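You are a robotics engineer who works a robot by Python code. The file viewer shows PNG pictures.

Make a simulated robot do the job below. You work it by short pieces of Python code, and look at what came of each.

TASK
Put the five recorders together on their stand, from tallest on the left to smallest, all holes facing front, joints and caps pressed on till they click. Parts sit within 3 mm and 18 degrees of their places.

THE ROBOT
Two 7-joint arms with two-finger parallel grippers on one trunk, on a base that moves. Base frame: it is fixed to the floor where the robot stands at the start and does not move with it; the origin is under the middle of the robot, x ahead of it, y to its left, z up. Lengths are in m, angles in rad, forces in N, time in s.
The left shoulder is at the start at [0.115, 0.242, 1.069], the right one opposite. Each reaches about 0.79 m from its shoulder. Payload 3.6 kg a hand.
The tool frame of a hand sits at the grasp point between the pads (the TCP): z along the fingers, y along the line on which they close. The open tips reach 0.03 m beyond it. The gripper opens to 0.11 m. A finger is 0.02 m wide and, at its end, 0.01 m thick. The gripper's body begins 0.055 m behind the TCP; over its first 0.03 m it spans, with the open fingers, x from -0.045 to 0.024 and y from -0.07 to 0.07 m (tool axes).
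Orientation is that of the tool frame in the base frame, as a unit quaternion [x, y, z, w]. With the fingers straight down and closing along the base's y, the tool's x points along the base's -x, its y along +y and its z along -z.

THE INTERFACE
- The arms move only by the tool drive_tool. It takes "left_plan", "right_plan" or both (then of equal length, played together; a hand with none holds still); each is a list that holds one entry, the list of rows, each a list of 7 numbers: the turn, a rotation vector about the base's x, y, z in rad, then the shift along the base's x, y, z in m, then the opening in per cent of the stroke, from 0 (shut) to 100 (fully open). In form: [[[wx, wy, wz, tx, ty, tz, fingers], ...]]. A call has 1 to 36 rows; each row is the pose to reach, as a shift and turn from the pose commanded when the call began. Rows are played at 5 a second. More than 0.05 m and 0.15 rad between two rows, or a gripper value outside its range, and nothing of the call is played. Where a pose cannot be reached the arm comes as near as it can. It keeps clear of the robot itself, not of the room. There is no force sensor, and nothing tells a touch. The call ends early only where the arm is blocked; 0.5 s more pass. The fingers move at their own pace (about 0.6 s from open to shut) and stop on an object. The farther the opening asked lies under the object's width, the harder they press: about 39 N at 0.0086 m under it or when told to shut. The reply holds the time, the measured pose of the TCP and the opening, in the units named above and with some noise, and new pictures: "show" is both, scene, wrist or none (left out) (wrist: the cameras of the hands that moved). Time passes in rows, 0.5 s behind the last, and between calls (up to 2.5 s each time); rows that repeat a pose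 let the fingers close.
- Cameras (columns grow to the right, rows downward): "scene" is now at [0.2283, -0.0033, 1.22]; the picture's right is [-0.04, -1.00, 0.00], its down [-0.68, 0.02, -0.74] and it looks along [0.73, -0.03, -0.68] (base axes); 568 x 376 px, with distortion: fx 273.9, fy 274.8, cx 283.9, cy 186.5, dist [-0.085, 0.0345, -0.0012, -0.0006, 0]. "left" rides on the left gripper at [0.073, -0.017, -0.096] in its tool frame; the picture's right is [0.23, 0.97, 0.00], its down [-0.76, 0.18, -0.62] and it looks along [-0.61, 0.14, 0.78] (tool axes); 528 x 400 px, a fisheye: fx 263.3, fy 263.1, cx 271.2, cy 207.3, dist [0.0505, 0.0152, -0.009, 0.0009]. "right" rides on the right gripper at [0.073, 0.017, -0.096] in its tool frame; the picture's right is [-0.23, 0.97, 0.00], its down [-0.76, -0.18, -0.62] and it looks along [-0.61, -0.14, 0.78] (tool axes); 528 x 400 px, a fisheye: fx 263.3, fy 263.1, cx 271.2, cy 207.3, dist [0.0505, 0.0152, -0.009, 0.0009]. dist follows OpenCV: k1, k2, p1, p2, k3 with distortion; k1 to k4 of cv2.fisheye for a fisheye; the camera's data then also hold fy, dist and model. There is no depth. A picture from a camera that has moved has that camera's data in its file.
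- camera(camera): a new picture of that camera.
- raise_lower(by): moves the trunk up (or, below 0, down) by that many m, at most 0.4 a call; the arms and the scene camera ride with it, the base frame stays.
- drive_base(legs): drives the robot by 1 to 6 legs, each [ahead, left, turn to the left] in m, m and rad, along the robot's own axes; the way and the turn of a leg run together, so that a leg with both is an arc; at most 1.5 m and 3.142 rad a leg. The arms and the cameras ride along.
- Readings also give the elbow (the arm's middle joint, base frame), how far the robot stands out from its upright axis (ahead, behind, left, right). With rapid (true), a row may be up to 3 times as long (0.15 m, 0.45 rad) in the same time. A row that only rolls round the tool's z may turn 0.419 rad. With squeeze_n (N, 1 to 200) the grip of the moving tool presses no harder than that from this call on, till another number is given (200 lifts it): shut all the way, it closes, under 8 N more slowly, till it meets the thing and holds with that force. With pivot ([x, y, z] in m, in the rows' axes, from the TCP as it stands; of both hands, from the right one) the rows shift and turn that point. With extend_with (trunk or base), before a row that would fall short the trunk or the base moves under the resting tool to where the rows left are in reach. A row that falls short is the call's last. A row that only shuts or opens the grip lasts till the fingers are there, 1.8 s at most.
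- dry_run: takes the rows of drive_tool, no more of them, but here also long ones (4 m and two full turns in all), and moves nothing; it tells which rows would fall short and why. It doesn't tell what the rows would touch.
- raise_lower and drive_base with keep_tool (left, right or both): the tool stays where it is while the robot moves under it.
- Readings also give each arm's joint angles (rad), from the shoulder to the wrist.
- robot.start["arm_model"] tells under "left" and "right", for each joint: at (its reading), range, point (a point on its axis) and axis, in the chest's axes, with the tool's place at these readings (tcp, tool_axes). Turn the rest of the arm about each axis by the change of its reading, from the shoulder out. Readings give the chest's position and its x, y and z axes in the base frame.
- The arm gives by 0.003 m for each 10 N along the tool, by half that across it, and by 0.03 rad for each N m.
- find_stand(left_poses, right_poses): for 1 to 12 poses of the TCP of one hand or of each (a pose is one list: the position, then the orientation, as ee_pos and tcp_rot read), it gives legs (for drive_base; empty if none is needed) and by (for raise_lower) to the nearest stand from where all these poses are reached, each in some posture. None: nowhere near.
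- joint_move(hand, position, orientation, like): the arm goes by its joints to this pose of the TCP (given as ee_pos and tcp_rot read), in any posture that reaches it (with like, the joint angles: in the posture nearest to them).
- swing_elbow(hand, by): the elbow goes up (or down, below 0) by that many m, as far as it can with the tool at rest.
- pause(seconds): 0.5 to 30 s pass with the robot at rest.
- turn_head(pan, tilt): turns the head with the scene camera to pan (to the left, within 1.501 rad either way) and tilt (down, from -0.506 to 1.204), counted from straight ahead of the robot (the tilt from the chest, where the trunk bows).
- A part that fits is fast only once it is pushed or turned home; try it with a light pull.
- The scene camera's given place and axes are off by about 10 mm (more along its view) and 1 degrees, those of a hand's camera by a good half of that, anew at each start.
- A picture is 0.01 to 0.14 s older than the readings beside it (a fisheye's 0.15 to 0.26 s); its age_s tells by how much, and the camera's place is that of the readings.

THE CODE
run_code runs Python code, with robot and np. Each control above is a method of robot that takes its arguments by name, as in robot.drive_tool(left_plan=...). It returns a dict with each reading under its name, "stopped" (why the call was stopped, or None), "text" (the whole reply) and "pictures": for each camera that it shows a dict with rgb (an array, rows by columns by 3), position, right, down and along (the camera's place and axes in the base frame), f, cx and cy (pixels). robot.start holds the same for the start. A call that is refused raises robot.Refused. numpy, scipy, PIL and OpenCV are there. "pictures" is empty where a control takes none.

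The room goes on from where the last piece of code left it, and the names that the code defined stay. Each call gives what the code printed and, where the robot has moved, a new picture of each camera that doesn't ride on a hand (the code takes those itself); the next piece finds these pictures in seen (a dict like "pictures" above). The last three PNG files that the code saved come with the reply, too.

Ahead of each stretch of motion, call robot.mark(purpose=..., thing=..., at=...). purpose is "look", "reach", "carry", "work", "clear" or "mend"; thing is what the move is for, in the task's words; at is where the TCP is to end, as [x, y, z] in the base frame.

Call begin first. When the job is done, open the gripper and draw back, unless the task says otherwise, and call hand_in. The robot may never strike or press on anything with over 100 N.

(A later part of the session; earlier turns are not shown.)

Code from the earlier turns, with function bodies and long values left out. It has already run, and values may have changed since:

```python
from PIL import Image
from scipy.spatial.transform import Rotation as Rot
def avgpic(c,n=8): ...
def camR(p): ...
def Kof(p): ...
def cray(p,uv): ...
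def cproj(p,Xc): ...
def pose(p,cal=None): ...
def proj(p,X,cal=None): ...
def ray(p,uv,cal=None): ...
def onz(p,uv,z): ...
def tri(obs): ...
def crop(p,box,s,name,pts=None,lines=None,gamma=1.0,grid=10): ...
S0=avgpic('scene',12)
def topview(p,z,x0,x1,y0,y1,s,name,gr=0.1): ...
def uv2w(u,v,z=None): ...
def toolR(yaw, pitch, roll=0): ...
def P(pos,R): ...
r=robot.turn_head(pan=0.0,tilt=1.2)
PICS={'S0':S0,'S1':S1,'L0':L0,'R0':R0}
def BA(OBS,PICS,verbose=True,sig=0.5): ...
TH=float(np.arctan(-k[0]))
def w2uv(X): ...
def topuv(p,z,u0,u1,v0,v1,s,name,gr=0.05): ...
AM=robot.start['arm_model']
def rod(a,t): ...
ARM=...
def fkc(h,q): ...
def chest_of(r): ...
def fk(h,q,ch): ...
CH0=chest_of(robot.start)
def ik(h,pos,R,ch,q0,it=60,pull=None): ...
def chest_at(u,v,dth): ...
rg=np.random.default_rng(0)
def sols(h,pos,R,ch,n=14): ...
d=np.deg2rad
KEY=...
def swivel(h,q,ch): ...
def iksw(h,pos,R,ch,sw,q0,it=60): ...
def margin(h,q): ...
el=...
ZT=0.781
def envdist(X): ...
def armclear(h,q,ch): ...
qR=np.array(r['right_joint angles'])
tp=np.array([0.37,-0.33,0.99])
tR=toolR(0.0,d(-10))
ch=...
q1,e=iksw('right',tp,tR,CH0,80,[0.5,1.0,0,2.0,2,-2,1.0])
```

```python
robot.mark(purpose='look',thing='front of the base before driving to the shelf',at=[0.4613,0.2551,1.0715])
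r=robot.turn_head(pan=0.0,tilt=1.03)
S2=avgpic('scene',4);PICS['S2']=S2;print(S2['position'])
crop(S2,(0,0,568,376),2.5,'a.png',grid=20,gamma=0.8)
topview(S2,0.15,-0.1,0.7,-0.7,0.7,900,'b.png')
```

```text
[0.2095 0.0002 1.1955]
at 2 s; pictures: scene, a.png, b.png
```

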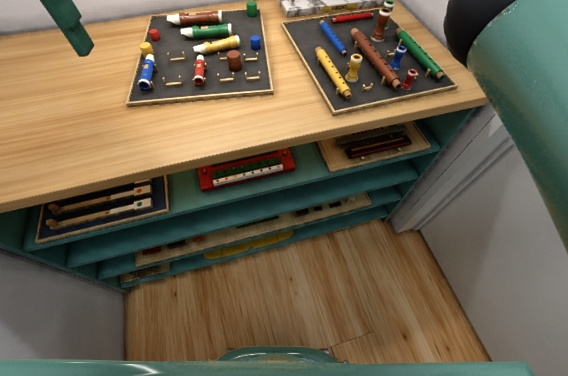

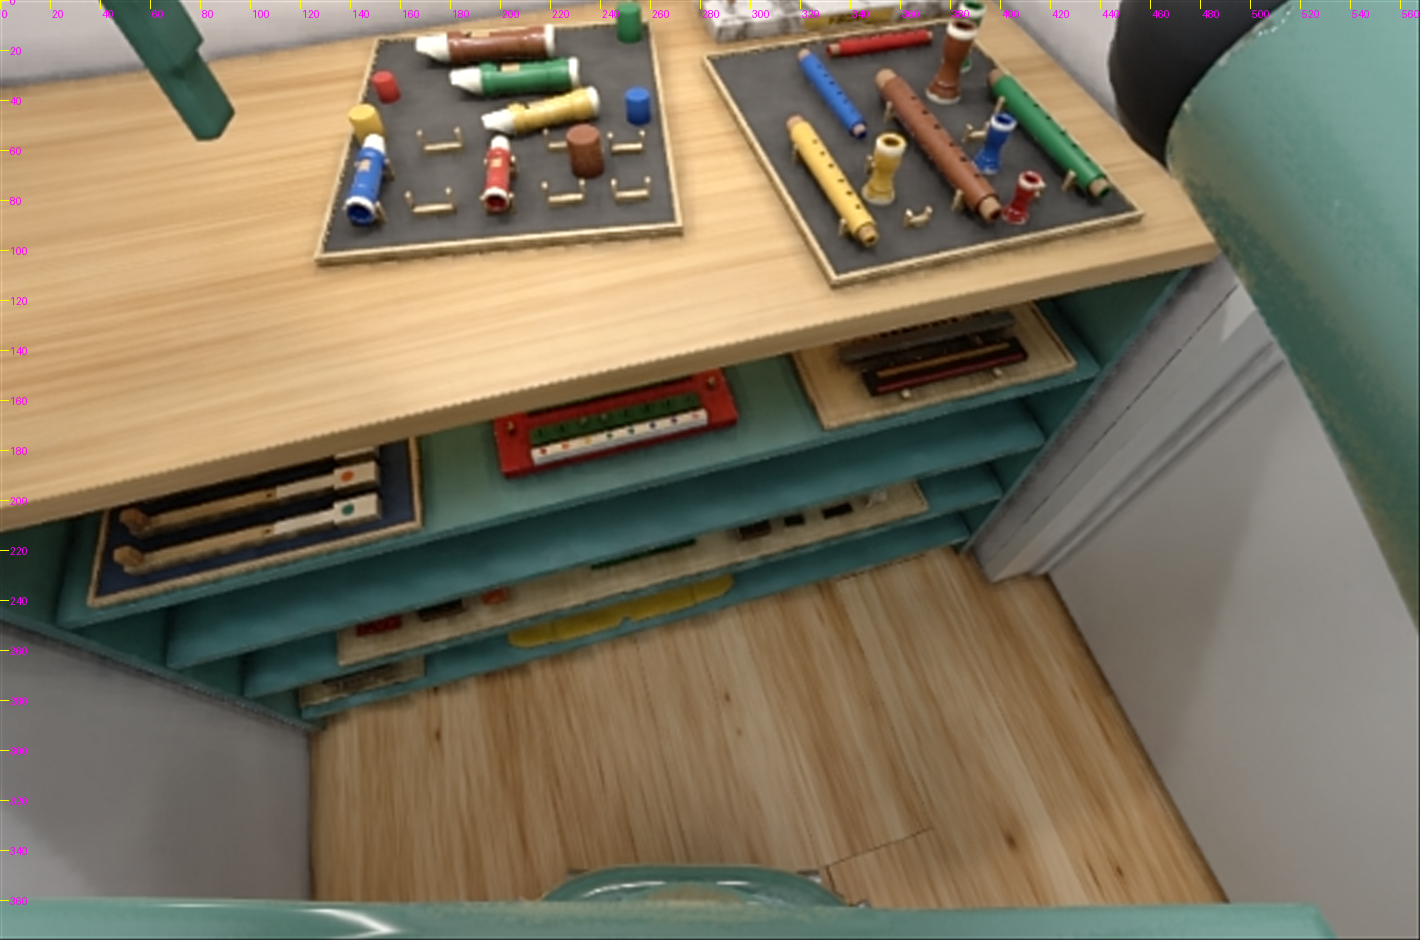

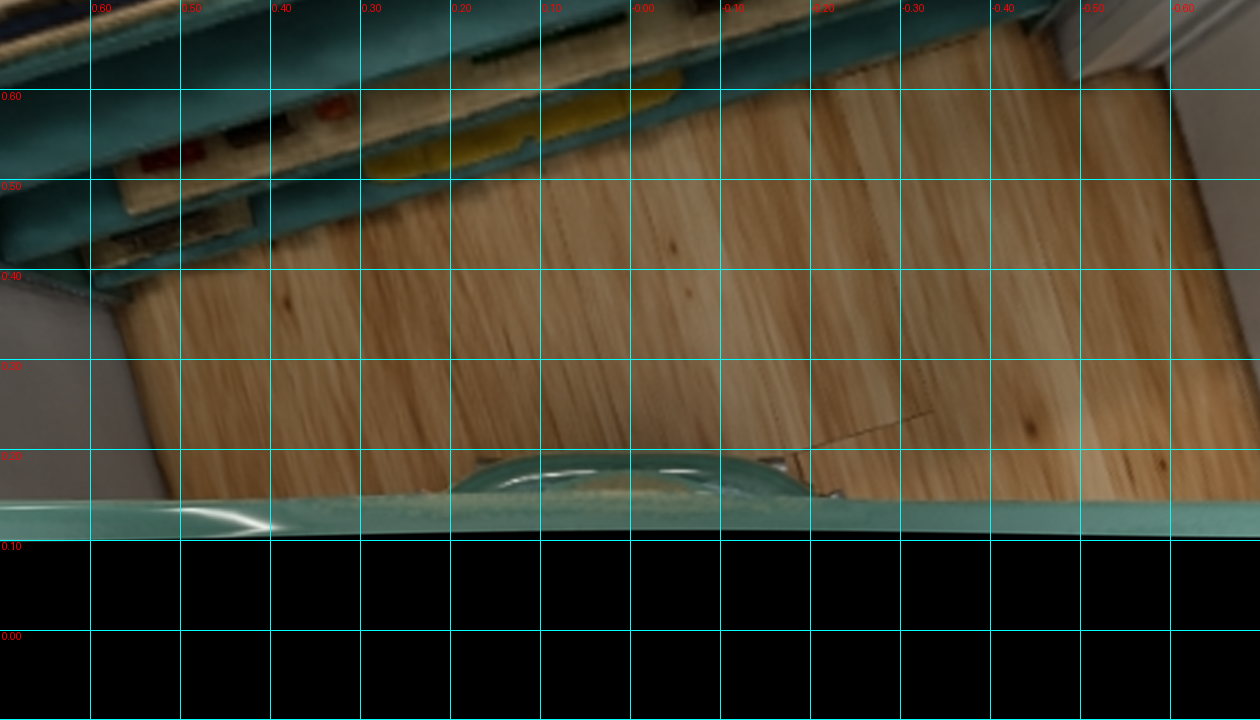

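```python
from scipy.optimize import minimize
ST=(0.275,-0.065,22);chS=chest_at(ST[0],ST[1],d(ST[2]))
qL=np.array(r['left_joint angles'])
def armpts(h,q,ch):
    p,R,pts,_=fk(h,q,ch);S,E,W=pts[1],pts[3],pts[5];t=np.linspace(0,1,5)[:,None]
    G=np.array([[x,y,z] for x in(-0.045,0.03) for y in (-0.08,0.08) for z in (-0.085,-0.13)]+[[0,y,0.03] for y in (-0.07,0.07)]+[[0.09,0.0,-0.1]])
    return np.vstack([E+(W-E)*t,p+G@R.T]),np.r_[0.07,[0.055]*4,[0]*len(G)]
def cons(q):
    out=[]
    X,rr=armpts('left',q,chS);e=envdist(X);out+=[(e['left']-rr).min()-0.05,(e['table']-rr).min()-0.06]
    U=w2uv(X);out.append((np.maximum(U[:,1]-0.30,0.46-U[:,0])-rr).min())
    for t in (0.2,0.4,0.6,0.8,1.0):
        X,rr=armpts('left',qL+(q-qL)*t,CH0);e=envdist(X);out+=[(e['left']-rr).min()-0.045,(e['table']-rr).min()-0.05]
        out.append((np.maximum(X[:,0]-0.26,X[:,1]-0.26)-rr).min())
    out.append(margin('left',q)-0.005)
    return np.array(out)
best=[]
for i in range(14):
    q0=qL+rg.normal(0,0.6,7);q0[0]=rg.uniform(0,2.6);q0[1]=rg.uniform(0,0.9);q0[4]=2.7
    s=minimize(lambda q:((q-qL)**2).sum(),q0,constraints={'type':'ineq','fun':cons},method='SLSQP',options={'maxiter':60})
    if cons(s.x).min()>-0.003: best.append((s.fun,s.x))
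best.sort(key=lambda x:x[0])
for f,q in best[:6]:
    p,R,pts,_=fk('left',q,CH0);print(round(f,2),q,'tcp',p,'z',R[:,2],'elb',pts[3],'uv',w2uv(fk('left',q,chS)[0]))
```

```text
0.85 [ 2.6921  0.5246 -2.018   1.2328  2.7889 -2.3309  1.8825] tcp [0.5758 0.2793 1.1875] z [ 0.1659  0.2441 -0.9555] elb [0.3109 0.3757 1.2745] uv [[0.7062 0.4098 1.1875]]
0.85 [ 2.6922  0.5247 -2.0179  1.2327  2.7888 -2.331   1.8824] tcp [0.5758 0.2793 1.1876] z [ 0.1661  0.2441 -0.9554] elb [0.3109 0.3758 1.2745] uv [[0.7062 0.4098 1.1876]]
0.85 [ 2.6922  0.5247 -2.018   1.2328  2.7887 -2.3309  1.8821] tcp [0.5758 0.2793 1.1876] z [ 0.1661  0.2442 -0.9554] elb [0.3109 0.3758 1.2745] uv [[0.7062 0.4098 1.1876]]
0.85 [ 2.6924  0.5247 -2.0178  1.2327  2.7888 -2.331   1.8824] tcp [0.5758 0.2793 1.1877] z [ 0.1663  0.244  -0.9554] elb [0.3108 0.3758 1.2746] uv [[0.7062 0.4098 1.1877]]
0.85 [ 2.6907  0.5243 -2.0163  1.2316  2.7865 -2.3327  1.8782] tcp [0.5762 0.2796 1.1876] z [ 0.1668  0.2461 -0.9548] elb [0.3112 0.3756 1.2743] uv [[0.7065 0.4102 1.1876]]
0.85 [ 2.6972  0.5261 -2.0211  1.2354  2.7944 -2.3253  1.8941] tcp [0.5747 0.2785 1.1882] z [ 0.1662  0.2372 -0.9571] elb [0.3098 0.3762 1.2753] uv [[0.7055 0.4086 1.1882]]
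at 2 s; pictures: none, as the robot has not moved
```

```python
KEY={'peg1 45':((1.04,-0.341,0.90),0,45),'peg5 40':((1.04,-0.616,0.85),-12,40),'peg5 70':((1.02,-0.616,0.89),-8,70),'peg1 head':((1.02,-0.341,1.14),0,80),'peg1 cap':((1.04,-0.341,1.27),0,50),
'brown head':((1.005,-0.06,0.81),90,-10),'blue head':((0.79,0.09,0.82),-8,-10),'yellow cap':((0.87,0.08,0.82),20,45),'brown cap':((0.765,-0.12,0.82),10,45),
'brown body':((0.68,-0.46,0.82),0,-15),'green body':((0.68,-0.58,0.82),0,-15),'yellow body':((0.66,-0.33,0.82),0,-15),'red body':((0.92,-0.48,0.82),90,-20),'red foot':((0.61,-0.49,0.82),-10,40),'yel foot':((0.665,-0.375,0.83),0,40),'look':((0.64,-0.45,0.93),0,15)}
def scan(pos,R,ch,h='right',mm=0.08):
    ok=[];q=np.array([0.3,0.9,0.2,1.7,1.5,-1.6,0.5])
    for sw in range(20,140,10):
        q2,e=iksw(h,pos,R,ch,sw,q,it=25)
        if e>1e-3 or margin(h,q2)<0: q2,e=iksw(h,pos,R,ch,sw,[0.3,0.9,0.2,1.7,1.5,-1.6,0.5],it=30)
        if e<1e-3:
            q=q2;X=fk(h,q,ch)[2][3][None];cl=min(v.min() for v in envdist(X).values())-0.07
            if margin(h,q)>mm and cl>0.02 and q[5]<0: ok.append(sw)
    return ok
for st in [(0.275,-0.065,22),(0.27,-0.10,10),(0.25,-0.12,0)]:
    ch=chest_at(st[0],st[1],d(st[2]));print(st)
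    for k,(p,yw,pt) in KEY.items():
        print('  %-12s'%k,scan(uv2w(*p),toolR(TH+d(yw),d(pt)),ch))
```

```text
(0.275, -0.065, 22)
  peg1 45      [40, 50, 60, 70, 80, 90, 100, 120, 130]
  peg5 40      [20, 30, 40, 50, 60, 70, 80, 90, 100, 110, 130]
  peg5 70      [40, 50, 60, 70, 80, 90, 100]
  peg1 head    [20, 30, 40, 50, 60, 70, 80, 90, 100, 110, 120, 130]
  peg1 cap     [20, 30, 40, 50, 60, 70, 80, 100, 110, 120]
  brown head   [20, 30, 40, 50, 60, 70, 80, 90, 100, 110, 120, 130]
  blue head    [50, 60, 70, 80, 90, 100, 110, 120, 130]
  yellow cap   [60, 70, 80, 90, 100, 110, 120, 130]
  brown cap    []
  brown body   [70, 80]
  green body   [70, 80]
  yellow body  []
  red body     [40, 50, 60, 70, 80, 90, 100]
  red foot     []
  yel foot     []
  look         []
(0.27, -0.1, 10)
  peg1 45      [30, 40, 50, 60, 70, 80, 90, 100, 110, 120]
  peg5 40      [20, 30, 40, 50, 60, 70, 80, 90, 100, 110, 120, 130]
  peg5 70      [40, 50, 60, 70, 80, 90, 100, 110, 120]
  peg1 head    [20, 30, 40, 50, 60, 70, 80, 90, 100, 110, 130]
  peg1 cap     [20, 30, 40, 50, 60, 70, 80, 90, 100, 110, 120]
  brown head   []
  blue head    [40, 50, 60, 70, 80, 90, 100, 110, 120, 130]
  yellow cap   [50, 60, 70, 80, 90, 100, 110, 120, 130]
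  brown cap    [70, 80, 90, 100, 110, 120, 130]
  brown body   [70, 120, 130]
  green body   [70, 130]
  yellow body  [70, 80, 90, 100, 110, 120, 130]
  red body     [40, 50, 60, 70, 80, 90, 100, 110, 120]
  red foot     []
  yel foot     []
  look         []
(0.25, -0.12, 0)
  peg1 45      [20, 30, 40, 50, 60, 70, 80, 90, 100, 110, 120, 130]
  peg5 40      [20, 30, 40, 50, 60, 70, 80, 90, 100, 110, 120, 130]
  peg5 70      [20, 30, 40, 50, 60, 70, 80, 90, 100, 110, 120, 130]
  peg1 head    [20, 30, 40, 50, 60, 70, 80, 90, 100, 110, 120, 130]
  peg1 cap     []
  brown head   []
  blue head    []
  yellow cap   []
  brown cap    [60, 70, 80, 90, 100, 110, 120, 130]
  brown body   []
  green body   []
  yellow body  [70, 80, 90, 100, 110, 120]
  red body     [20, 30, 40, 50, 60, 70, 80, 90, 100, 110, 120, 130]
  red foot     []
  yel foot     []
  look         []
at 2 s; pictures: none, as the robot has not moved
```

```python
F0={'yellow':uv2w(0.667,-0.375,0.82),'brown':uv2w(0.81,-0.515,0.83),'green':uv2w(0.87,-0.565,0.825),'blue':uv2w(0.685,-0.50,0.815),'red':uv2w(0.612,-0.49,0.81)}
def sheet(pics,Xs,name,half=15,s=10,gamma=0.7):
    rows=[]
    for p in pics:
        row=[]
        for X in Xs:
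            u,v=proj(p,X)[0];u=int(u);v=int(v)
            row.append(np.array(crop(p,(u-half,v-half,u+half,v+half),s,None,gamma=gamma)))
        rows.append(np.hstack(row))
    Image.fromarray(np.vstack(rows)).save(name)
L0b=avgpic('left',30)
sheet([S0,S2,L0b],list(F0.values()),'a.png',half=17,s=9)
```

```text
at 2 s; pictures: a.png
```

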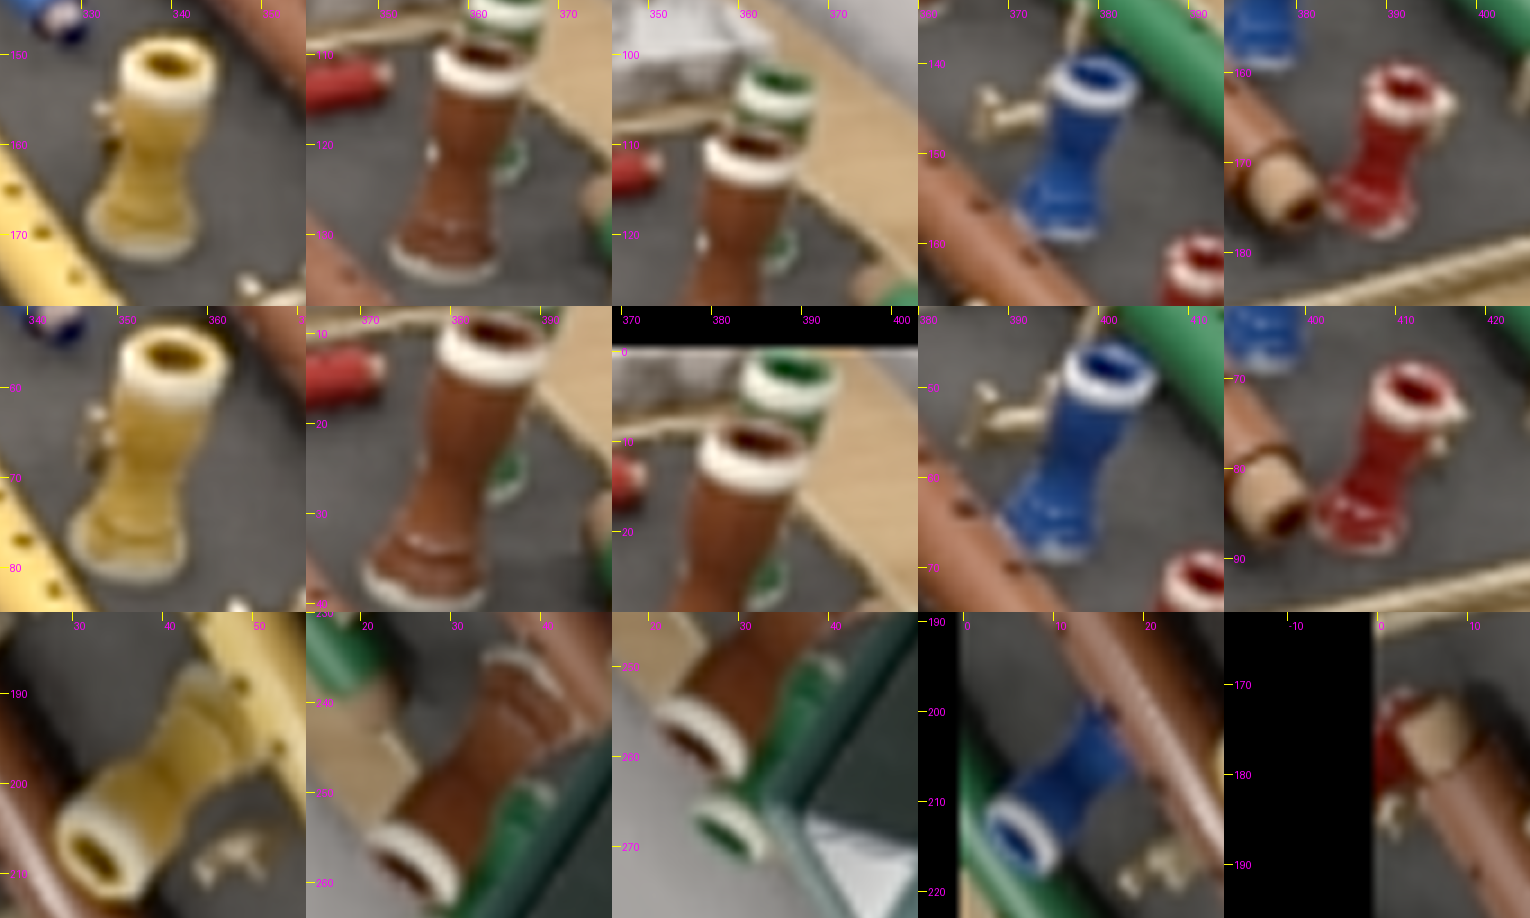

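```python
for dx,dz in [(0.2,-0.15),(0.23,-0.15),(0.25,-0.15),(0.28,-0.2),(0.33,-0.25),(0.40,-0.3),(0.5,-0.35)]:
    n=6;rows=[[0,0,0,dx*(i+1)/n,0,dz*(i+1)/n,100] for i in range(n)]
    try:
        x=robot.dry_run(left_plan=[rows]);w=np.array([0.461+dx,0.255,1.072+dz+0.19]);print(dx,dz,'dist %.3f'%np.linalg.norm(w-[0.115,0.242,1.069]),x['text'])
    except Exception as e: print(dx,e)
print(x.keys())
```

```text
0.2 -0.15 dist 0.548 every row is in reach
0.23 -0.15 dist 0.578 every row is in reach
0.25 -0.15 dist 0.598 every row is in reach
0.28 -0.2 dist 0.626 left hand would fall short: row 6 (row 6: the arm is stretched; short by 0.028 m and 0.0 rad; the last pose is in reach with the trunk moved by -0.1 m; with extend_with the robot looks for a place from which the rows are in reach)
0.33 -0.25 dist 0.679 left hand would fall short: row 5, 6 (row 5: the arm is stretched; short by 0.022 m and 0.0 rad; no clear posture reaches the last pose from here; it does with the base 0.1 m ahead and 0.0 to the left and the trunk moved by -0.15; with extend_with the robot looks for a place from which the rows are in reach)
0.4 -0.3 dist 0.754 left hand would fall short: row 4, 5, 6 (row 4: the arm is stretched; short by 0.011 m and 0.0 rad; no clear posture reaches the last pose from here; it does with the base 0.2 m ahead and 0.0 to the left; with extend_with the robot looks for a place from which the rows are in reach)
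0.5 -0.35 dist 0.861 left hand would fall short: row 4, 5, 6 (row 4: the arm is stretched; short by 0.092 m and 0.0 rad; no clear posture reaches the last pose from here; it does with the base 0.3 m ahead and 0.0 to the left and the trunk moved by -0.15; with extend_with the robot looks for a place from which the rows are in reach)
dict_keys(['stopped', 'text', 'left hand would fall short', 'pictures'])
at 2 s; pictures: scene
```

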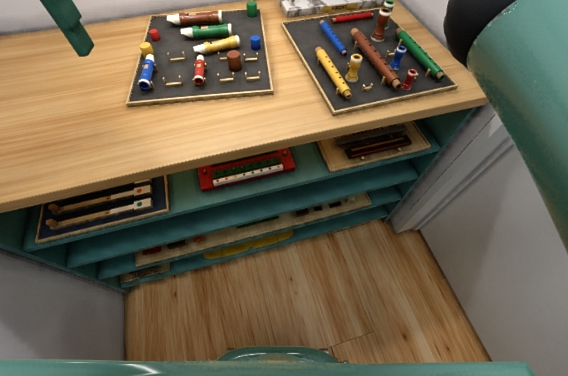

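```python
def wrapq(x): return (x+np.pi)%(2*np.pi)-np.pi
def cr(a,b): return np.array([a[1]*b[2]-a[2]*b[1],a[2]*b[0]-a[0]*b[2],a[0]*b[1]-a[1]*b[0]])
def sub1(a,p,q):
    p=p-a*(a@p);q=q-a*(a@q);return np.arctan2(a@cr(p,q),p@q)
def dec3(a1,a2,a3,R):
    q=R@a3;p=a3;c=a1@a2;al=(c*(a2@p)-a1@q)/(c*c-1);be=(c*(a1@q)-a2@p)/(c*c-1);n=cr(a1,a2)
    g2=(1-al*al-be*be-2*al*be*c)/(n@n)
    if g2<0: return []
    out=[]
    for s in (1,-1):
        z=al*a1+be*a2+s*np.sqrt(g2)*n;t2=sub1(a2,p,z);t1=sub1(a1,z,q)
        R3=(rod(a1,t1)@rod(a2,t2)).T@R;w=cr(a3,a2);out.append((t1,t2,sub1(a3,w,R3@w)))
    return out
for h in ARM:
    m=ARM[h];m['S']=m['pt'][1];m['W']=m['pt'][5];m['wt']=m['R'].T@(m['W']-m['tcp'])
    t=np.linspace(0.02,2.6,400);m['q4']=t;m['d4']=np.array([np.linalg.norm(m['pt'][3]+rod(m['ax'][3],x-m['at'][3])@(m['W']-m['pt'][3])-m['S']) for x in t])
    i=m['d4'].argmax();m['q4']=t[i:];m['d4']=m['d4'][i:];print(h,m['q4'][0],m['d4'][0],np.interp(2.513,m['q4'],m['d4']),m['wt'])
def aik(h,pos,R,ch,sw):
    m=ARM[h];R=R.as_matrix() if isinstance(R,Rot) else R
    Rc=ch[1].T@R;W=ch[1].T@(pos-ch[0])+Rc@m['wt'];v=W-m['S'];D=np.linalg.norm(v)
    if D>m['d4'][0] or D<m['d4'][-1]: return []
    q4=np.interp(D,m['d4'][::-1],m['q4'][::-1]);R4=rod(m['ax'][3],q4-m['at'][3]);v0=m['pt'][3]+R4@(m['W']-m['pt'][3])-m['S'];n0=v0/np.linalg.norm(v0)
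    e0=m['pt'][3]-m['S'];e0=e0-n0*(n0@e0);e0/=np.linalg.norm(e0)
    n=v/D;dn=-ch[1][2].copy();dn-=n*(dn@n);dn/=np.linalg.norm(dn);out=cr(n,-dn)*(1 if h=='right' else -1)
    e=dn*np.cos(d(sw))+out*np.sin(d(sw));Rs=np.array([n,e,cr(n,e)]).T@np.array([n0,e0,cr(n0,e0)])
    Rw=(Rs@R4).T@Rc@m['R'].T;res=[]
    ws=dec3(*m['ax'][4:7],Rw)
    for a in dec3(*m['ax'][:3],Rs):
        for b in ws:
            q=wrapq(np.r_[a,0,b]+m['at']);q[3]=q4;res.append(q)
    return res
def scan(pos,R,ch,h='right',mm=0.06,sws=range(0,181,10),clr=0.02):
    ok=[]
    for sw in sws:
        for q in aik(h,pos,R,ch,sw):
            if q[5]<0 and margin(h,q)>mm:
                X=fk(h,q,ch)[2][3][None];cl=min(v.min() for v in envdist(X).values())-0.07
                if cl>clr: ok.append(sw);break
    return ok
def rngs(l):
    if not l: return '-'
    s=[];a=l[0]
    for x,y in zip(l,l[1:]+[None]):
        if y is None or y-x>10: s.append('%d..%d'%(a,x));a=y
    return ','.join(s)
KA={'peg1':((1.04,-0.341,0.90),0,45),'peg5':((1.04,-0.616,0.85),-18,48),'peg5b':((1.02,-0.616,0.89),-8,70),'peg1b':((1.02,-0.341,0.95),0,75),
'brB':((0.70,-0.46,0.82),0,-12),'grB':((0.70,-0.58,0.82),0,-12),'yeB':((0.68,-0.33,0.82),0,-12),'reB':((0.92,-0.48,0.82),90,-20),'reF':((0.61,-0.49,0.82),-10,45),'reF+':((0.61,-0.49,0.82),40,45),'reF-':((0.61,-0.49,0.82),-70,45),'yeF':((0.665,-0.375,0.83),0,45),'blF':((0.685,-0.50,0.83),0,45)}
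for st in [(0.275,-0.065,22,0),(0.27,-0.10,10,0),(0.275,-0.06,0,0),(0.275,-0.06,0,0.08),(0.24,-0.06,0,0),(0.275,-0.06,-10,0),(0.275,-0.06,10,0.08),(0.2,-0.06,0,0.12)]:
    ch=chest_at(st[0],st[1],d(st[2]));ch=(ch[0]+[0,0,st[3]],ch[1]);print(st,w2uv(fk('right',qR,ch)[2][1]))
    print('   ',{k:rngs(scan(uv2w(*p),toolR(TH+d(yw),d(pt)),ch)) for k,(p,yw,pt) in KA.items()})
```

```text
left 0.19458646616541353 0.6028510211826373 0.24211428480504602 [ 0.    0.   -0.19]
right 0.19458646616541353 0.6028112119073095 0.24208202950340355 [ 0.0001  0.0001 -0.19  ]
(0.275, -0.065, 22, 0) [[ 0.4739 -0.2453  1.0696]]
    {'peg1': '40..160', 'peg5': '0..180', 'peg5b': '40..110,140..180', 'peg1b': '50..140', 'brB': '70..170', 'grB': '70..160', 'yeB': '70..160', 'reB': '40..170', 'reF': '-', 'reF+': '30..80,150..180', 'reF-': '-', 'yeF': '-', 'blF': '20..80,140..150'}
(0.27, -0.1, 10, 0) [[ 0.427  -0.3177  1.0696]]
    {'peg1': '30..130', 'peg5': '0..170', 'peg5b': '40..130,160..180', 'peg1b': '50..140', 'brB': '70..70,120..160', 'grB': '70..70,130..160', 'yeB': '70..140', 'reB': '40..140', 'reF': '-', 'reF+': '20..130,150..160', 'reF-': '-', 'yeF': '-', 'blF': '-'}
(0.275, -0.06, 0, 0) [[ 0.3918 -0.3017  1.0696]]
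    {'peg1': '0..130', 'peg5': '0..130', 'peg5b': '0..120,150..160', 'peg1b': '50..130', 'brB': '70..150', 'grB': '70..160', 'yeB': '70..140', 'reB': '0..130', 'reF': '-', 'reF+': '20..120,150..180', 'reF-': '-', 'yeF': '-', 'blF': '0..160'}
(0.275, -0.06, 0, 0.08) [[ 0.3918 -0.3017  1.1496]]
    {'peg1': '0..130', 'peg5': '-', 'peg5b': '0..110,140..140', 'peg1b': '0..130', 'brB': '60..150', 'grB': '50..160', 'yeB': '60..140', 'reB': '0..130', 'reF': '0..100,130..170', 'reF+': '10..120,150..150', 'reF-': '0..70,110..120,140..160', 'yeF': '-', 'blF': '0..160'}
(0.24, -0.06, 0, 0) [[ 0.3568 -0.3017  1.0696]]
    {'peg1': '0..130', 'peg5': '-', 'peg5b': '0..130', 'peg1b': '40..130', 'brB': '70..150', 'grB': '60..150', 'yeB': '70..130', 'reB': '0..130', 'reF': '-', 'reF+': '20..120,150..180', 'reF-': '-', 'yeF': '-', 'blF': '0..160'}
(0.275, -0.06, -10, 0) [[ 0.3481 -0.3183  1.0696]]
    {'peg1': '0..140', 'peg5': '-', 'peg5b': '0..130', 'peg1b': '30..130', 'brB': '70..140', 'grB': '60..90,110..150', 'yeB': '70..130', 'reB': '0..140', 'reF': '-', 'reF+': '20..120,140..170', 'reF-': '-', 'yeF': '-', 'blF': '0..160'}
(0.275, -0.06, 10, 0.08) [[ 0.432  -0.2777  1.1496]]
    {'peg1': '0..140', 'peg5': '0..140', 'peg5b': '0..110', 'peg1b': '20..140', 'brB': '60..170', 'grB': '50..170', 'yeB': '60..150', 'reB': '0..150', 'reF': '0..100,120..170', 'reF+': '20..120,150..170', 'reF-': '-', 'yeF': '-', 'blF': '0..160'}
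(0.2, -0.06, 0, 0.12) [[ 0.3168 -0.3017  1.1896]]
    {'peg1': '-', 'peg5': '-', 'peg5b': '-', 'peg1b': '0..140', 'brB': '40..150', 'grB': '0..130', 'yeB': '40..130', 'reB': '-', 'reF': '0..160', 'reF+': '0..120,140..180', 'reF-': '0..80,150..150', 'yeF': '0..120,150..150', 'blF': '0..160'}
at 2 s; pictures: none, as the robot has not moved
```

```python
ST=(0.275,-0.06,5);chS=chest_at(ST[0],ST[1],d(ST[2]))
Rb=Rot.from_euler('z',TH+d(ST[2]));b0=uv2w(ST[0],ST[1],0)
for P_,pt in [((0.71,-0.47,0.96),30),((0.73,-0.47,0.97),35),((0.75,-0.47,0.98),45)]:
  tpw=uv2w(*P_);tRw=toolR(TH,d(pt))
  tp=Rb.inv().apply(tpw-b0);tR=Rb.inv()*tRw;print(tp)
  for sw in (40,60,80,100):
    for q in aik('right',tp,tR,CH0,sw):
        if q[5]<0 and margin('right',q)>0:
            path=[fk('right',qR+(q-qR)*t,CH0)[0] for t in np.linspace(0,1,15)]
            cl=min(min(v[0] for v in armclear('right',qR+(q-qR)*t,CH0).values()) for t in np.linspace(0,1,15))
            print(' ',sw,q,round(margin('right',q),2),'dev',np.linalg.norm(np.array(path)-tp,axis=1).max().round(2),'minz',np.array(path)[:,2].min().round(2),'clear',cl,'at stand',armclear('right',q,chS)['right'])
rows=[[0,0,0,0.14*(i+1)/4,-0.05*(i+1)/4,0.03*(i+1)/4,100] for i in range(4)]
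print(robot.dry_run(left_plan=[rows])['text'])
```

```text
[ 0.3976 -0.4464  0.96  ]
  40 [ 0.2318  0.9456  0.7277  2.3814  2.3109 -2.6619  1.5295] 0.13 dev 0.4 minz 0.96 clear 0.118 at stand (0.079, 'elbow')
  60 [-0.2464  1.1552  0.9904  2.3814  2.0282 -2.0718  1.2195] 0.13 dev 0.41 minz 0.96 clear 0.118 at stand (0.061, 'elbow')
  60 [ 2.8951  1.9866 -2.1511  2.3814  2.0282 -2.0718  1.2195] 0.07 dev 0.7 minz 0.96 clear 0.176 at stand (0.062, 'elbow')
  80 [-1.0994  1.2423  1.6355  2.3814  1.9103 -1.6172  1.0649] 0.05 dev 0.44 minz 0.93 clear 0.135 at stand (0.073, 'elbow')
  80 [ 2.0421  1.8994 -1.506   2.3814  1.9103 -1.6172  1.0649] 0.13 dev 0.64 minz 0.96 clear 0.171 at stand (0.073, 'elbow')
  100 [ 1.2498  2.0172 -0.9223  2.3814  1.8483 -1.2002  0.947 ] 0.13 dev 0.57 minz 0.96 clear 0.157 at stand (0.091, 'elbow')
[ 0.4175 -0.4481  0.97  ]
  40 [ 0.2616  0.951   0.6955  2.3638  2.1135 -2.4771  1.3656] 0.15 dev 0.4 minz 0.97 clear 0.12 at stand (0.078, 'elbow')
  60 [-0.2071  1.1683  0.9497  2.3638  1.9186 -1.9618  1.1588] 0.15 dev 0.41 minz 0.97 clear 0.12 at stand (0.058, 'elbow')
  60 [ 2.9344  1.9735 -2.1918  2.3638  1.9186 -1.9618  1.1588] 0.03 dev 0.7 minz 0.97 clear 0.177 at stand (0.058, 'elbow')
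  80 [-1.0928  1.2637  1.6288  2.3638  1.8206 -1.5271  1.0446] 0.06 dev 0.46 minz 0.93 clear 0.136 at stand (0.068, 'elbow')
  80 [ 2.0487  1.8781 -1.5127  2.3638  1.8206 -1.5271  1.0446] 0.15 dev 0.64 minz 0.97 clear 0.172 at stand (0.068, 'elbow')
  100 [ 1.2216  2.     -0.8928  2.3638  1.7602 -1.1196  0.9588] 0.15 dev 0.57 minz 0.97 clear 0.157 at stand (0.086, 'elbow')
[ 0.4375 -0.4498  0.98  ]
  40 [ 0.2079  0.9179  0.7249  2.3865  1.8156 -2.1623  1.1167] 0.13 dev 0.4 minz 0.98 clear 0.126 at stand (0.084, 'elbow')
  60 [-0.2429  1.1312  0.9582  2.3865  1.6986 -1.7304  1.0403] 0.13 dev 0.42 minz 0.98 clear 0.128 at stand (0.065, 'elbow')
  60 [ 2.8986  2.0105 -2.1833  2.3865  1.6986 -1.7304  1.0403] 0.07 dev 0.7 minz 0.98 clear 0.178 at stand (0.065, 'elbow')
  80 [-1.0487  1.2359  1.5551  2.3865  1.6087 -1.3306  1.0086] 0.1 dev 0.46 minz 0.94 clear 0.143 at stand (0.074, 'elbow')
  80 [ 2.0928  1.9059 -1.5864  2.3865  1.6087 -1.3306  1.0086] 0.13 dev 0.64 minz 0.98 clear 0.174 at stand (0.074, 'elbow')
  100 [ 1.2726  2.0031 -0.9749  2.3865  1.5153 -0.9457  1.0123] 0.13 dev 0.57 minz 0.98 clear 0.162 at stand (0.089, 'elbow')
every row is in reach
at 2 s; pictures: scene
```

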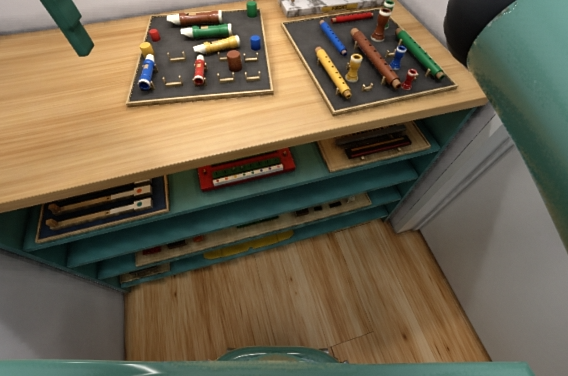

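```python
LOG=[]
def show(r,h='right'):
    q=np.array(r[h+'_joint angles']);ch=chest_of(r)
    print('t',r['time_s'],'stopped',r['stopped'],'tcp',w2uv(np.array(r[h+'_ee_pos']))[0],'w',r[h+'_width'],'q',np.round(q,2),'sw %.0f'%swivel(h,q,ch),'elb',np.round(w2uv(np.array(r[h+'_elbow']))[0],3),'chest',ch[0],{k:v[0] for k,v in armclear(h,q,ch).items()})
robot.mark(purpose='clear',thing='left elbow away from the wall before driving to the shelf',at=[0.601,0.205,1.102])
r=robot.drive_tool(left_plan=[rows]);show(r,'left');print(r['text'])
print(armclear('left',r['left_joint angles'],chS))
tpw=uv2w(0.73,-0.47,0.97);tRw=toolR(TH,d(35));tp=Rb.inv().apply(tpw-b0);tR=Rb.inv()*tRw
q1=[q for q in aik('right',tp,tR,CH0,55) if q[5]<0 and margin('right',q)>0 and q[1]<1.57][0];print(q1)
robot.mark(purpose='reach',thing='foot of the tallest recorder',at=tp.tolist())
try:
    r=robot.joint_move(hand='right',position=tp.tolist(),orientation=tR.as_quat().tolist(),like=q1.tolist());show(r);print(r['text'])
except robot.Refused as e: print('refused',e)
```

```text
t 3.8 stopped None tcp [0.634  0.0269 1.1   ] w 0.1102 q [ 2.31  0.48 -1.64  1.16  2.79 -2.38  1.6 ] sw 96 elb [0.461 0.243 1.2  ] chest [0.0961 0.0009 1.0747] {'table': 0.34, 'back': 0.431, 'left': 0.208, 'right': 0.639}
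time_s: 3.8
left_ee_pos: [0.6009, 0.2039, 1.1]
left_tcp_rot: [0.0, 1.0, -0.001, -0.001]
left_width: 0.1102
left_joint angles: [2.307, 0.482, -1.644, 1.155, 2.794, -2.377, 1.604]
left_elbow: [0.3742, 0.3626, 1.2001]
right_ee_pos: [0.3962, -0.4621, 1.0086]
right_tcp_rot: [0.0, 1.0, -0.001, 0.0]
right_width: 0.1101
right_joint angles: [1.927, -0.258, 1.223, 1.981, 0.436, 2.388, 0.468]
right_elbow: [0.4218, -0.1885, 1.1045]
left joints allow a turn about the tool's z of: [4.887, -1.571]
trunk travel left (down, up): [-0.188, 0.575]
robot x, y, heading: [-0.0019, -0.0015, 0.001]
stands out: [0.652, 0.27, 0.429, 0.531]
chest position: [0.0961, 0.0009, 1.0747]
chest axes: [[0.9639, 0.0001, -0.2664], [-0.0001, 1.0, -0.0002], [0.2664, 0.0003, 0.9639]]
head pan, tilt: [0.002, 1.031]
{'table': (0.262, 'upper'), 'back': (0.218, 'fore'), 'left': (0.118, 'elbow'), 'right': (0.813, 'grip')}
[-0.0594  1.1199  0.8545  2.3638  1.9534 -2.0788  1.1968]
refused it found no way there; nothing moved
at 4 s; pictures: scene
```

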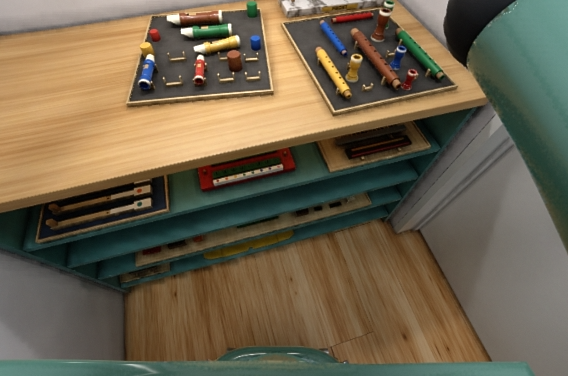

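```python
qR=np.array(r['right_joint angles'])
def segdev(a,b,n=7):
    P_=np.array([fk('right',a+(b-a)*t,CH0)[0] for t in np.linspace(0,1,n)]);u=P_[-1]-P_[0]
    t=np.clip((P_-P_[0])@u/(u@u+1e-9),0,1);dev=np.linalg.norm(P_-P_[0]-t[:,None]*u,axis=1).max()
    return dev,min(P_[0,2],P_[-1,2])-P_[:,2].min(),np.linalg.norm(np.diff(P_,axis=0),axis=1).sum()
def cost(qm):
    a=segdev(qR,qm);b=segdev(qm,q1);c=a[2]+b[2]+0.15*(np.linalg.norm(qm-qR)+np.linalg.norm(qm-q1))
    c+=200*(max(0,a[0]-0.13)**2+max(0,b[0]-0.13)**2+max(0,a[1]-0.02)**2+max(0,b[1]-0.02)**2)+20*max(0,0.1-margin('right',qm))**2
    p,R,pts,_=fk('right',qm,CH0);c+=100*max(0,-0.27-(-pts[3][1])*-1 if False else 0)**2+100*max(0,0.95-p[2])**2
    return c
s=minimize(cost,(qR+q1)/2,method='Nelder-Mead',options={'maxfev':1500});qm=s.x
print(qm,segdev(qR,qm),segdev(qm,q1))
for a,b in ((qR,qm),(qm,q1)):
    for t in np.linspace(0,1,5):
        q=a+(b-a)*t;p,R,pts,_=fk('right',q,CH0);print(p,pts[3],R[:,2],{k:v[0] for k,v in armclear('right',q,CH0).items()})
```

```text
[ 0.5532 -0.3069  0.4784  2.0237  0.78    0.754   0.7568] (np.float64(0.09566780751808365), np.float64(0.006254936430986291), np.float64(0.27664246996868086)) (np.float64(0.06415514029496248), np.float64(0.0), np.float64(0.24234458576579251))
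[ 0.3945 -0.4612  1.0083] [ 0.4216 -0.188   1.1063] [-0.0002 -0.0004 -1.    ] {'table': 0.293, 'back': 0.708, 'left': 0.724, 'right': 0.197}
[ 0.34   -0.5052  0.9946] [ 0.416  -0.1821  1.0059] [-0.462  -0.3734 -0.8044] {'table': 0.213, 'back': 0.712, 'left': 0.724, 'right': 0.189}
[ 0.3333 -0.5338  1.0202] [ 0.3782 -0.1753  0.9128] [-0.6301 -0.709  -0.3167] {'table': 0.182, 'back': 0.746, 'left': 0.724, 'right': 0.167}
[ 0.386  -0.5276  1.0368] [ 0.3119 -0.1678  0.8371] [-0.3892 -0.8989  0.2012] {'table': 0.214, 'back': 0.734, 'left': 0.699, 'right': 0.162}
[ 0.4679 -0.4744  0.9992] [ 0.2243 -0.1597  0.7874] [ 0.1483 -0.8702  0.4699] {'table': 0.173, 'back': 0.716, 'left': 0.666, 'right': 0.162}
[ 0.4679 -0.4744  0.9992] [ 0.2243 -0.1597  0.7874] [ 0.1483 -0.8702  0.4699] {'table': 0.173, 'back': 0.716, 'left': 0.666, 'right': 0.162}
[ 0.4986 -0.4962  1.0427] [ 0.1798 -0.2725  0.7646] [ 0.6165 -0.4623  0.6374] {'table': 0.22, 'back': 0.754, 'left': 0.724, 'right': 0.149}
[ 0.5129 -0.4589  1.0402] [ 0.1316 -0.3811  0.7897] [0.9461 0.0402 0.3214] {'table': 0.254, 'back': 0.793, 'left': 0.724, 'right': 0.167}
[ 0.4813 -0.4267  0.9931] [ 0.0988 -0.4713  0.8576] [ 0.9064  0.2579 -0.3345] {'table': 0.309, 'back': 0.812, 'left': 0.724, 'right': 0.202}
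[ 0.4175 -0.4481  0.9701] [ 0.0956 -0.5315  0.9535] [ 0.5714 -0.05   -0.8192] {'table': 0.338, 'back': 0.825, 'left': 0.724, 'right': 0.223}
at 4 s; pictures: none, as the robot has not moved
```

```python
qm=np.array([0.55,-0.15,0.5,2.05,0.85,0.6,0.78]);print(segdev(qR,qm),segdev(qm,q1))
p,R,pts,_=fk('right',qm,CH0);print(p,pts[3])
robot.mark(purpose='reach',thing='foot of the tallest recorder',at=tp.tolist())
try:
    r=robot.joint_move(hand='right',position=p.tolist(),orientation=Rot.from_matrix(R).as_quat().tolist(),like=qm.tolist());show(r)
    r=robot.joint_move(hand='right',position=tp.tolist(),orientation=tR.as_quat().tolist(),like=q1.tolist());show(r);print(r['text'])
except robot.Refused as e: print('refused',e)
```

```text
(np.float64(0.12957399105417935), np.float64(0.014507832637870477), np.float64(0.34005304923796204)) (np.float64(0.06712709778663437), np.float64(0.0), np.float64(0.23989781413223843))
[ 0.4681 -0.4972  1.0425] [ 0.2256 -0.2084  0.7782]
refused it found no way there; nothing moved
at 4 s; pictures: scene
```

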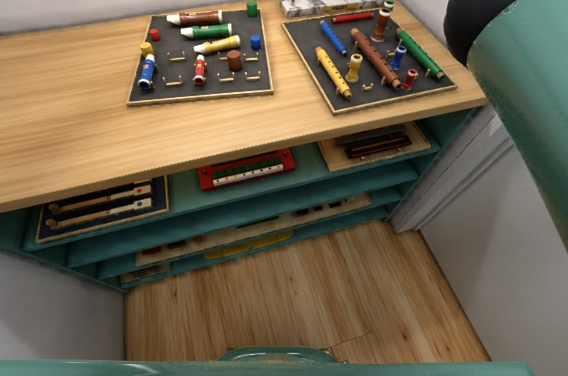

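```python
def cost(qm):
    a=segdev(qR,qm);b=segdev(qm,q1);c=a[2]+b[2]+0.15*(np.linalg.norm(qm-qR)+np.linalg.norm(qm-q1))
    c+=200*(max(0,a[0]-0.12)**2+max(0,b[0]-0.12)**2+max(0,a[1]-0.01)**2+max(0,b[1]-0.01)**2)+20*max(0,0.1-margin('right',qm))**2
    p,R,pts,_=fk('right',qm,CH0);c+=100*max(0,0.3-qm[1])**2+100*max(0,0.98-p[2])**2+300*max(0,-0.52-p[1])**2
    return c
s=minimize(cost,qm,method='Nelder-Mead',options={'maxfev':2500});qm=s.x
print(qm,segdev(qR,qm),segdev(qm,q1))
for a,b in ((qR,qm),(qm,q1)):
    for t in np.linspace(0,1,5):
        q=a+(b-a)*t;p,R,pts,_=fk('right',q,CH0);print(p,pts[3],R[:,2],{k:v[0] for k,v in armclear('right',q,CH0).items()})
def rows_to(p0,R0,p1,R1,g,step=0.045,astep=0.13,n=None):
    w=(R1*R0.inv()).as_rotvec();dp=np.array(p1)-p0
    n=n or max(1,int(np.ceil(max(np.linalg.norm(dp)/step,np.linalg.norm(w)/astep))))
    return [list(map(float,np.r_[w*(i+1)/n,dp*(i+1)/n,g])) for i in range(n)]
p,R,pts,_=fk('right',qm,CH0)
pR=np.array(r['right_ee_pos']);RR=Rot.from_quat(r['right_tcp_rot'])
print(robot.dry_run(right_plan=[rows_to(pR,RR,p,Rot.from_matrix(R),100)])['text'])
print(robot.dry_run(right_plan=[rows_to(pR,RR,tp,tR,100)])['text'])
```

```text
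[0.5044 0.2978 0.1951 1.7075 0.6035 1.6022 0.7068] (np.float64(0.12194874378106012), np.float64(0.005638333194997847), np.float64(0.28954957517398655)) (np.float64(0.12000107609779885), np.float64(0.0), np.float64(0.3602274587452451))
[ 0.3945 -0.4612  1.0083] [ 0.4216 -0.188   1.1063] [-0.0002 -0.0004 -1.    ] {'table': 0.293, 'back': 0.708, 'left': 0.724, 'right': 0.197}
[ 0.3416 -0.5276  1.0077] [ 0.4208 -0.2279  1.0025] [-0.4317 -0.3255 -0.8412] {'table': 0.216, 'back': 0.72, 'left': 0.724, 'right': 0.165}
[ 0.3278 -0.563   1.0413] [ 0.3807 -0.2664  0.9054] [-0.7164 -0.5894 -0.3732] {'table': 0.199, 'back': 0.756, 'left': 0.724, 'right': 0.149}
[ 0.3722 -0.5603  1.0615] [ 0.3072 -0.3031  0.83  ] [-0.6446 -0.7251  0.2424] {'table': 0.224, 'back': 0.719, 'left': 0.724, 'right': 0.125}
[ 0.4484 -0.5204  1.0123] [ 0.2119 -0.3381  0.7878] [-0.1753 -0.6931  0.6992] {'table': 0.146, 'back': 0.719, 'left': 0.724, 'right': 0.119}
[ 0.4484 -0.5204  1.0123] [ 0.2119 -0.3381  0.7878] [-0.1753 -0.6931  0.6992] {'table': 0.146, 'back': 0.719, 'left': 0.724, 'right': 0.119}
[ 0.5035 -0.5366  1.0821] [ 0.1674 -0.4007  0.805 ] [ 0.4267 -0.4005  0.8109] {'table': 0.221, 'back': 0.745, 'left': 0.724, 'right': 0.106}
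[ 0.5425 -0.4863  1.0786] [ 0.1295 -0.4553  0.8414] [0.902  0.0259 0.4309] {'table': 0.255, 'back': 0.763, 'left': 0.724, 'right': 0.131}
[ 0.5085 -0.4304  1.013 ] [ 0.1043 -0.4996  0.8928] [ 0.9187  0.2681 -0.2899] {'table': 0.295, 'back': 0.792, 'left': 0.724, 'right': 0.174}
[ 0.4175 -0.4481  0.9701] [ 0.0956 -0.5315  0.9535] [ 0.5714 -0.05   -0.8192] {'table': 0.338, 'back': 0.825, 'left': 0.724, 'right': 0.223}
every row is in reach
every row is in reach
at 4 s; pictures: scene
```

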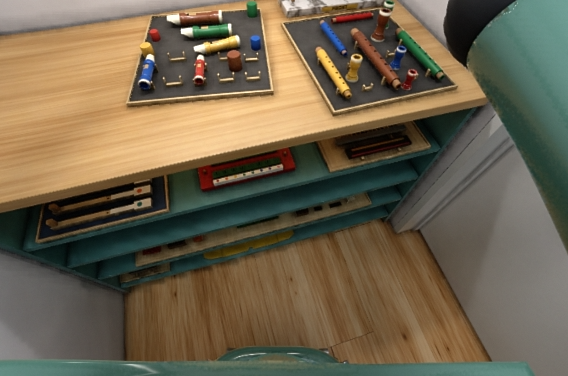

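```python
robot.mark(purpose='reach',thing='foot of the tallest recorder',at=tp.tolist())
try:
    r=robot.joint_move(hand='right',position=p.tolist(),orientation=Rot.from_matrix(R).as_quat().tolist(),like=qm.tolist());show(r)
    r=robot.joint_move(hand='right',position=tp.tolist(),orientation=tR.as_quat().tolist(),like=q1.tolist());show(r);print(r['text'])
except robot.Refused as e: print('refused',e)
```

```text
refused it found no way there; nothing moved
at 4 s; pictures: scene
```

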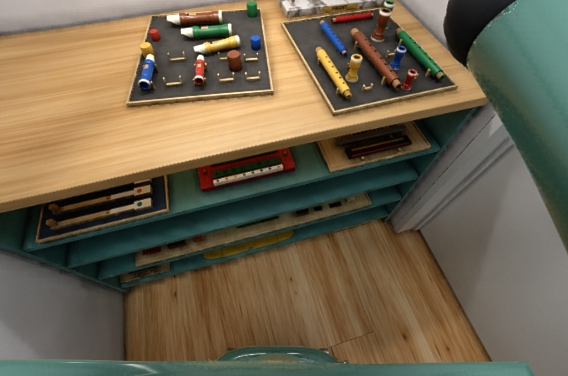

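```python
def scan(pos,R,ch,h='right',mm=0.06,sws=range(-170,181,10),clr=0.02,br=-1):
    ok=[]
    for sw in sws:
        for q in aik(h,pos,R,ch,sw):
            if q[5]*br>0 and margin(h,q)>mm:
                X=fk(h,q,ch)[2][3][None];cl=min(v.min() for v in envdist(X).values())-0.07
                if cl>clr: ok.append(sw);break
    return ok
KA['yeF+']=((0.665,-0.375,0.83),50,40);KA['brF']=((0.81,-0.515,0.85),0,45);KA['grF']=((0.87,-0.565,0.85),-10,45)
for br in (1,-1):
    print(br,{k:rngs(scan(uv2w(*p),toolR(TH+d(yw),d(pt)),chS,br=br)) for k,(p,yw,pt) in KA.items()})
chB=chest_at(0.275,-0.065,d(24))
for br in (1,-1):
    print(br,{k:rngs(scan(uv2w(*p),toolR(TH+d(yw),d(pt)),chB,br=br)) for k,(p,yw,pt) in list(KEY.items())[:9]})
```

```text
1 {'peg1': '-140..-130,-50..-10,10..10,70..130', 'peg5': '-140..-20,40..40,100..130,160..170', 'peg5b': '-150..-70,20..40,80..100,120..180', 'peg1b': '-', 'brB': '-150..-110,-60..-60,80..80', 'grB': '-170..-50,80..170', 'yeB': '80..140', 'reB': '-140..50,90..140', 'reF': '-', 'reF+': '-170..-110,30..180', 'reF-': '-', 'yeF': '-', 'blF': '-170..-90,40..60,90..110,140..180', 'yeF+': '-170..-100,30..180', 'brF': '-170..-60,50..50,90..120,150..170', 'grF': '-160..-50,80..140,160..170'}
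-1 {'peg1': '-140..-130,-50..-10,10..130', 'peg5': '-140..130,150..150,170..170', 'peg5b': '-150..-20,20..120,150..180', 'peg1b': '50..140', 'brB': '-150..-110,-60..-60,70..160', 'grB': '-160..-50,70..160', 'yeB': '70..140', 'reB': '-140..140', 'reF': '-', 'reF+': '-170..-110,20..120,150..180', 'reF-': '-', 'yeF': '-', 'blF': '-170..-90,0..160', 'yeF+': '-160..-100,20..130', 'brF': '-170..-60,30..150,170..170', 'grF': '-160..-50,50..150,170..170'}
1 {'peg1 45': '-160..-40,70..160', 'peg5 40': '-170..-20,40..180', 'peg5 70': '-170..-70,40..60,100..180', 'peg1 head': '-150..-10,90..100', 'peg1 cap': '-140..20,50..60', 'brown head': '-140..-120,-60..40,80..140', 'blue head': '60..140', 'yellow cap': '130..140', 'brown cap': '-'}
-1 {'peg1 45': '-160..-40,40..160', 'peg5 40': '-170..140,170..180', 'peg5 70': '-170..-40,40..110,140..180', 'peg1 head': '-150..140', 'peg1 cap': '-140..130', 'brown head': '-140..-120,-60..140', 'blue head': '50..140', 'yellow cap': '60..140', 'brown cap': '-'}
at 4 s; pictures: none, as the robot has not moved
```

```python
def jmove(q,ch):
    p,R,pts,_=fk('right',q,ch)
    return robot.joint_move(hand='right',position=p.tolist(),orientation=Rot.from_matrix(R).as_quat().tolist(),like=[float(x) for x in q])
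qa=np.array([1.15,0.1,0.65,1.65,0.55,1.5,0.6])
print(segdev(qR,qa),segdev(qa,q1))
for a,b in ((qR,qa),(qa,q1)):
    for t in np.linspace(0,1,5):
        q=a+(b-a)*t;p,R,pts,_=fk('right',q,CH0);print(p,pts[3],R[:,2],{k:v[0] for k,v in armclear('right',q,CH0).items()})
# candidates in which the tool turns forward and up, as drive_tool would take it
for P_,yw,pt in [((0.62,-0.45,1.05),-30,85),((0.66,-0.42,1.05),-20,85),((0.70,-0.38,1.05),-20,80)]:
    R_=toolR(d(yw),d(pt));print(P_,robot.dry_run(right_plan=[rows_to(pR,RR,P_,R_,100)])['text'])
    for sw in (-80,-50,-20):
        for q in aik('right',np.array(P_),R_,CH0,sw):
            if q[5]>0 and margin('right',q)>-0.05: print('  ',sw,q,segdev(q,q1))
```

```text
(np.float64(0.06353320355508832), np.float64(0.001227979810260571), np.float64(0.23148634707093807)) (np.float64(0.14484661846937227), np.float64(0.0), np.float64(0.5270316505351624))
[ 0.3945 -0.4612  1.0083] [ 0.4216 -0.188   1.1063] [-0.0002 -0.0004 -1.    ] {'table': 0.293, 'back': 0.708, 'left': 0.724, 'right': 0.197}
[ 0.3563 -0.5159  1.0109] [ 0.4265 -0.2142  1.0498] [-0.3282 -0.2401 -0.9136] {'table': 0.247, 'back': 0.711, 'left': 0.724, 'right': 0.169}
[ 0.3337 -0.5614  1.0379] [ 0.4188 -0.24    0.9931] [-0.5979 -0.4637 -0.6538] {'table': 0.213, 'back': 0.725, 'left': 0.724, 'right': 0.146}
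[ 0.3399 -0.5919  1.0779] [ 0.3989 -0.2652  0.9392] [-0.7266 -0.6367 -0.2581] {'table': 0.2, 'back': 0.749, 'left': 0.724, 'right': 0.126}
[ 0.3812 -0.6038  1.1112] [ 0.3678 -0.2899  0.891 ] [-0.6556 -0.7316  0.1867] {'table': 0.211, 'back': 0.72, 'left': 0.724, 'right': 0.106}
[ 0.3812 -0.6038  1.1112] [ 0.3678 -0.2899  0.891 ] [-0.6556 -0.7316  0.1867] {'table': 0.211, 'back': 0.72, 'left': 0.724, 'right': 0.106}
[ 0.3897 -0.6425  1.1977] [ 0.2899 -0.3672  0.8423] [-0.1312 -0.6208  0.7729] {'table': 0.293, 'back': 0.82, 'left': 0.724, 'right': 0.076}
[ 0.4673 -0.5713  1.2122] [ 0.202  -0.4362  0.8403] [ 0.6514 -0.192   0.7341] {'table': 0.374, 'back': 0.823, 'left': 0.724, 'right': 0.108}
[ 0.4978 -0.468   1.0955] [ 0.1303 -0.4922  0.8827] [ 0.9817  0.1778 -0.0683] {'table': 0.347, 'back': 0.829, 'left': 0.724, 'right': 0.172}
[ 0.4175 -0.4481  0.9701] [ 0.0956 -0.5315  0.9535] [ 0.5714 -0.05   -0.8192] {'table': 0.338, 'back': 0.825, 'left': 0.724, 'right': 0.223}
(0.62, -0.45, 1.05) every row is in reach
   -50 [ 1.2075 -0.4365  0.8365  2.0589  2.5967  1.1674  2.0739] (np.float64(0.24596433697223452), np.float64(0.0), np.float64(0.7771298572960058))
   -20 [ 0.9383 -0.0914  0.465   2.0589  2.5363  1.302   2.5487] (np.float64(0.20680804339348463), np.float64(0.0), np.float64(0.6601281625446281))
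(0.66, -0.42, 1.05) every row is in reach
   -50 [ 1.2368 -0.4193  0.8368  1.9543  2.6966  1.2294  1.9853] (np.float64(0.25051813588048155), np.float64(0.0), np.float64(0.8280352674406839))
   -20 [ 0.9796 -0.0844  0.4518  1.9543  2.7034  1.2819  2.4772] (np.float64(0.20847319344145185), np.float64(0.0), np.float64(0.69123292782037))
(0.7, -0.38, 1.05) every row is in reach
   -20 [ 1.0676 -0.1345  0.3634  1.8132  2.5229  1.3025  2.5723] (np.float64(0.19746541233929063), np.float64(0.0), np.float64(0.6806120912400048))
at 4 s; pictures: scene
```

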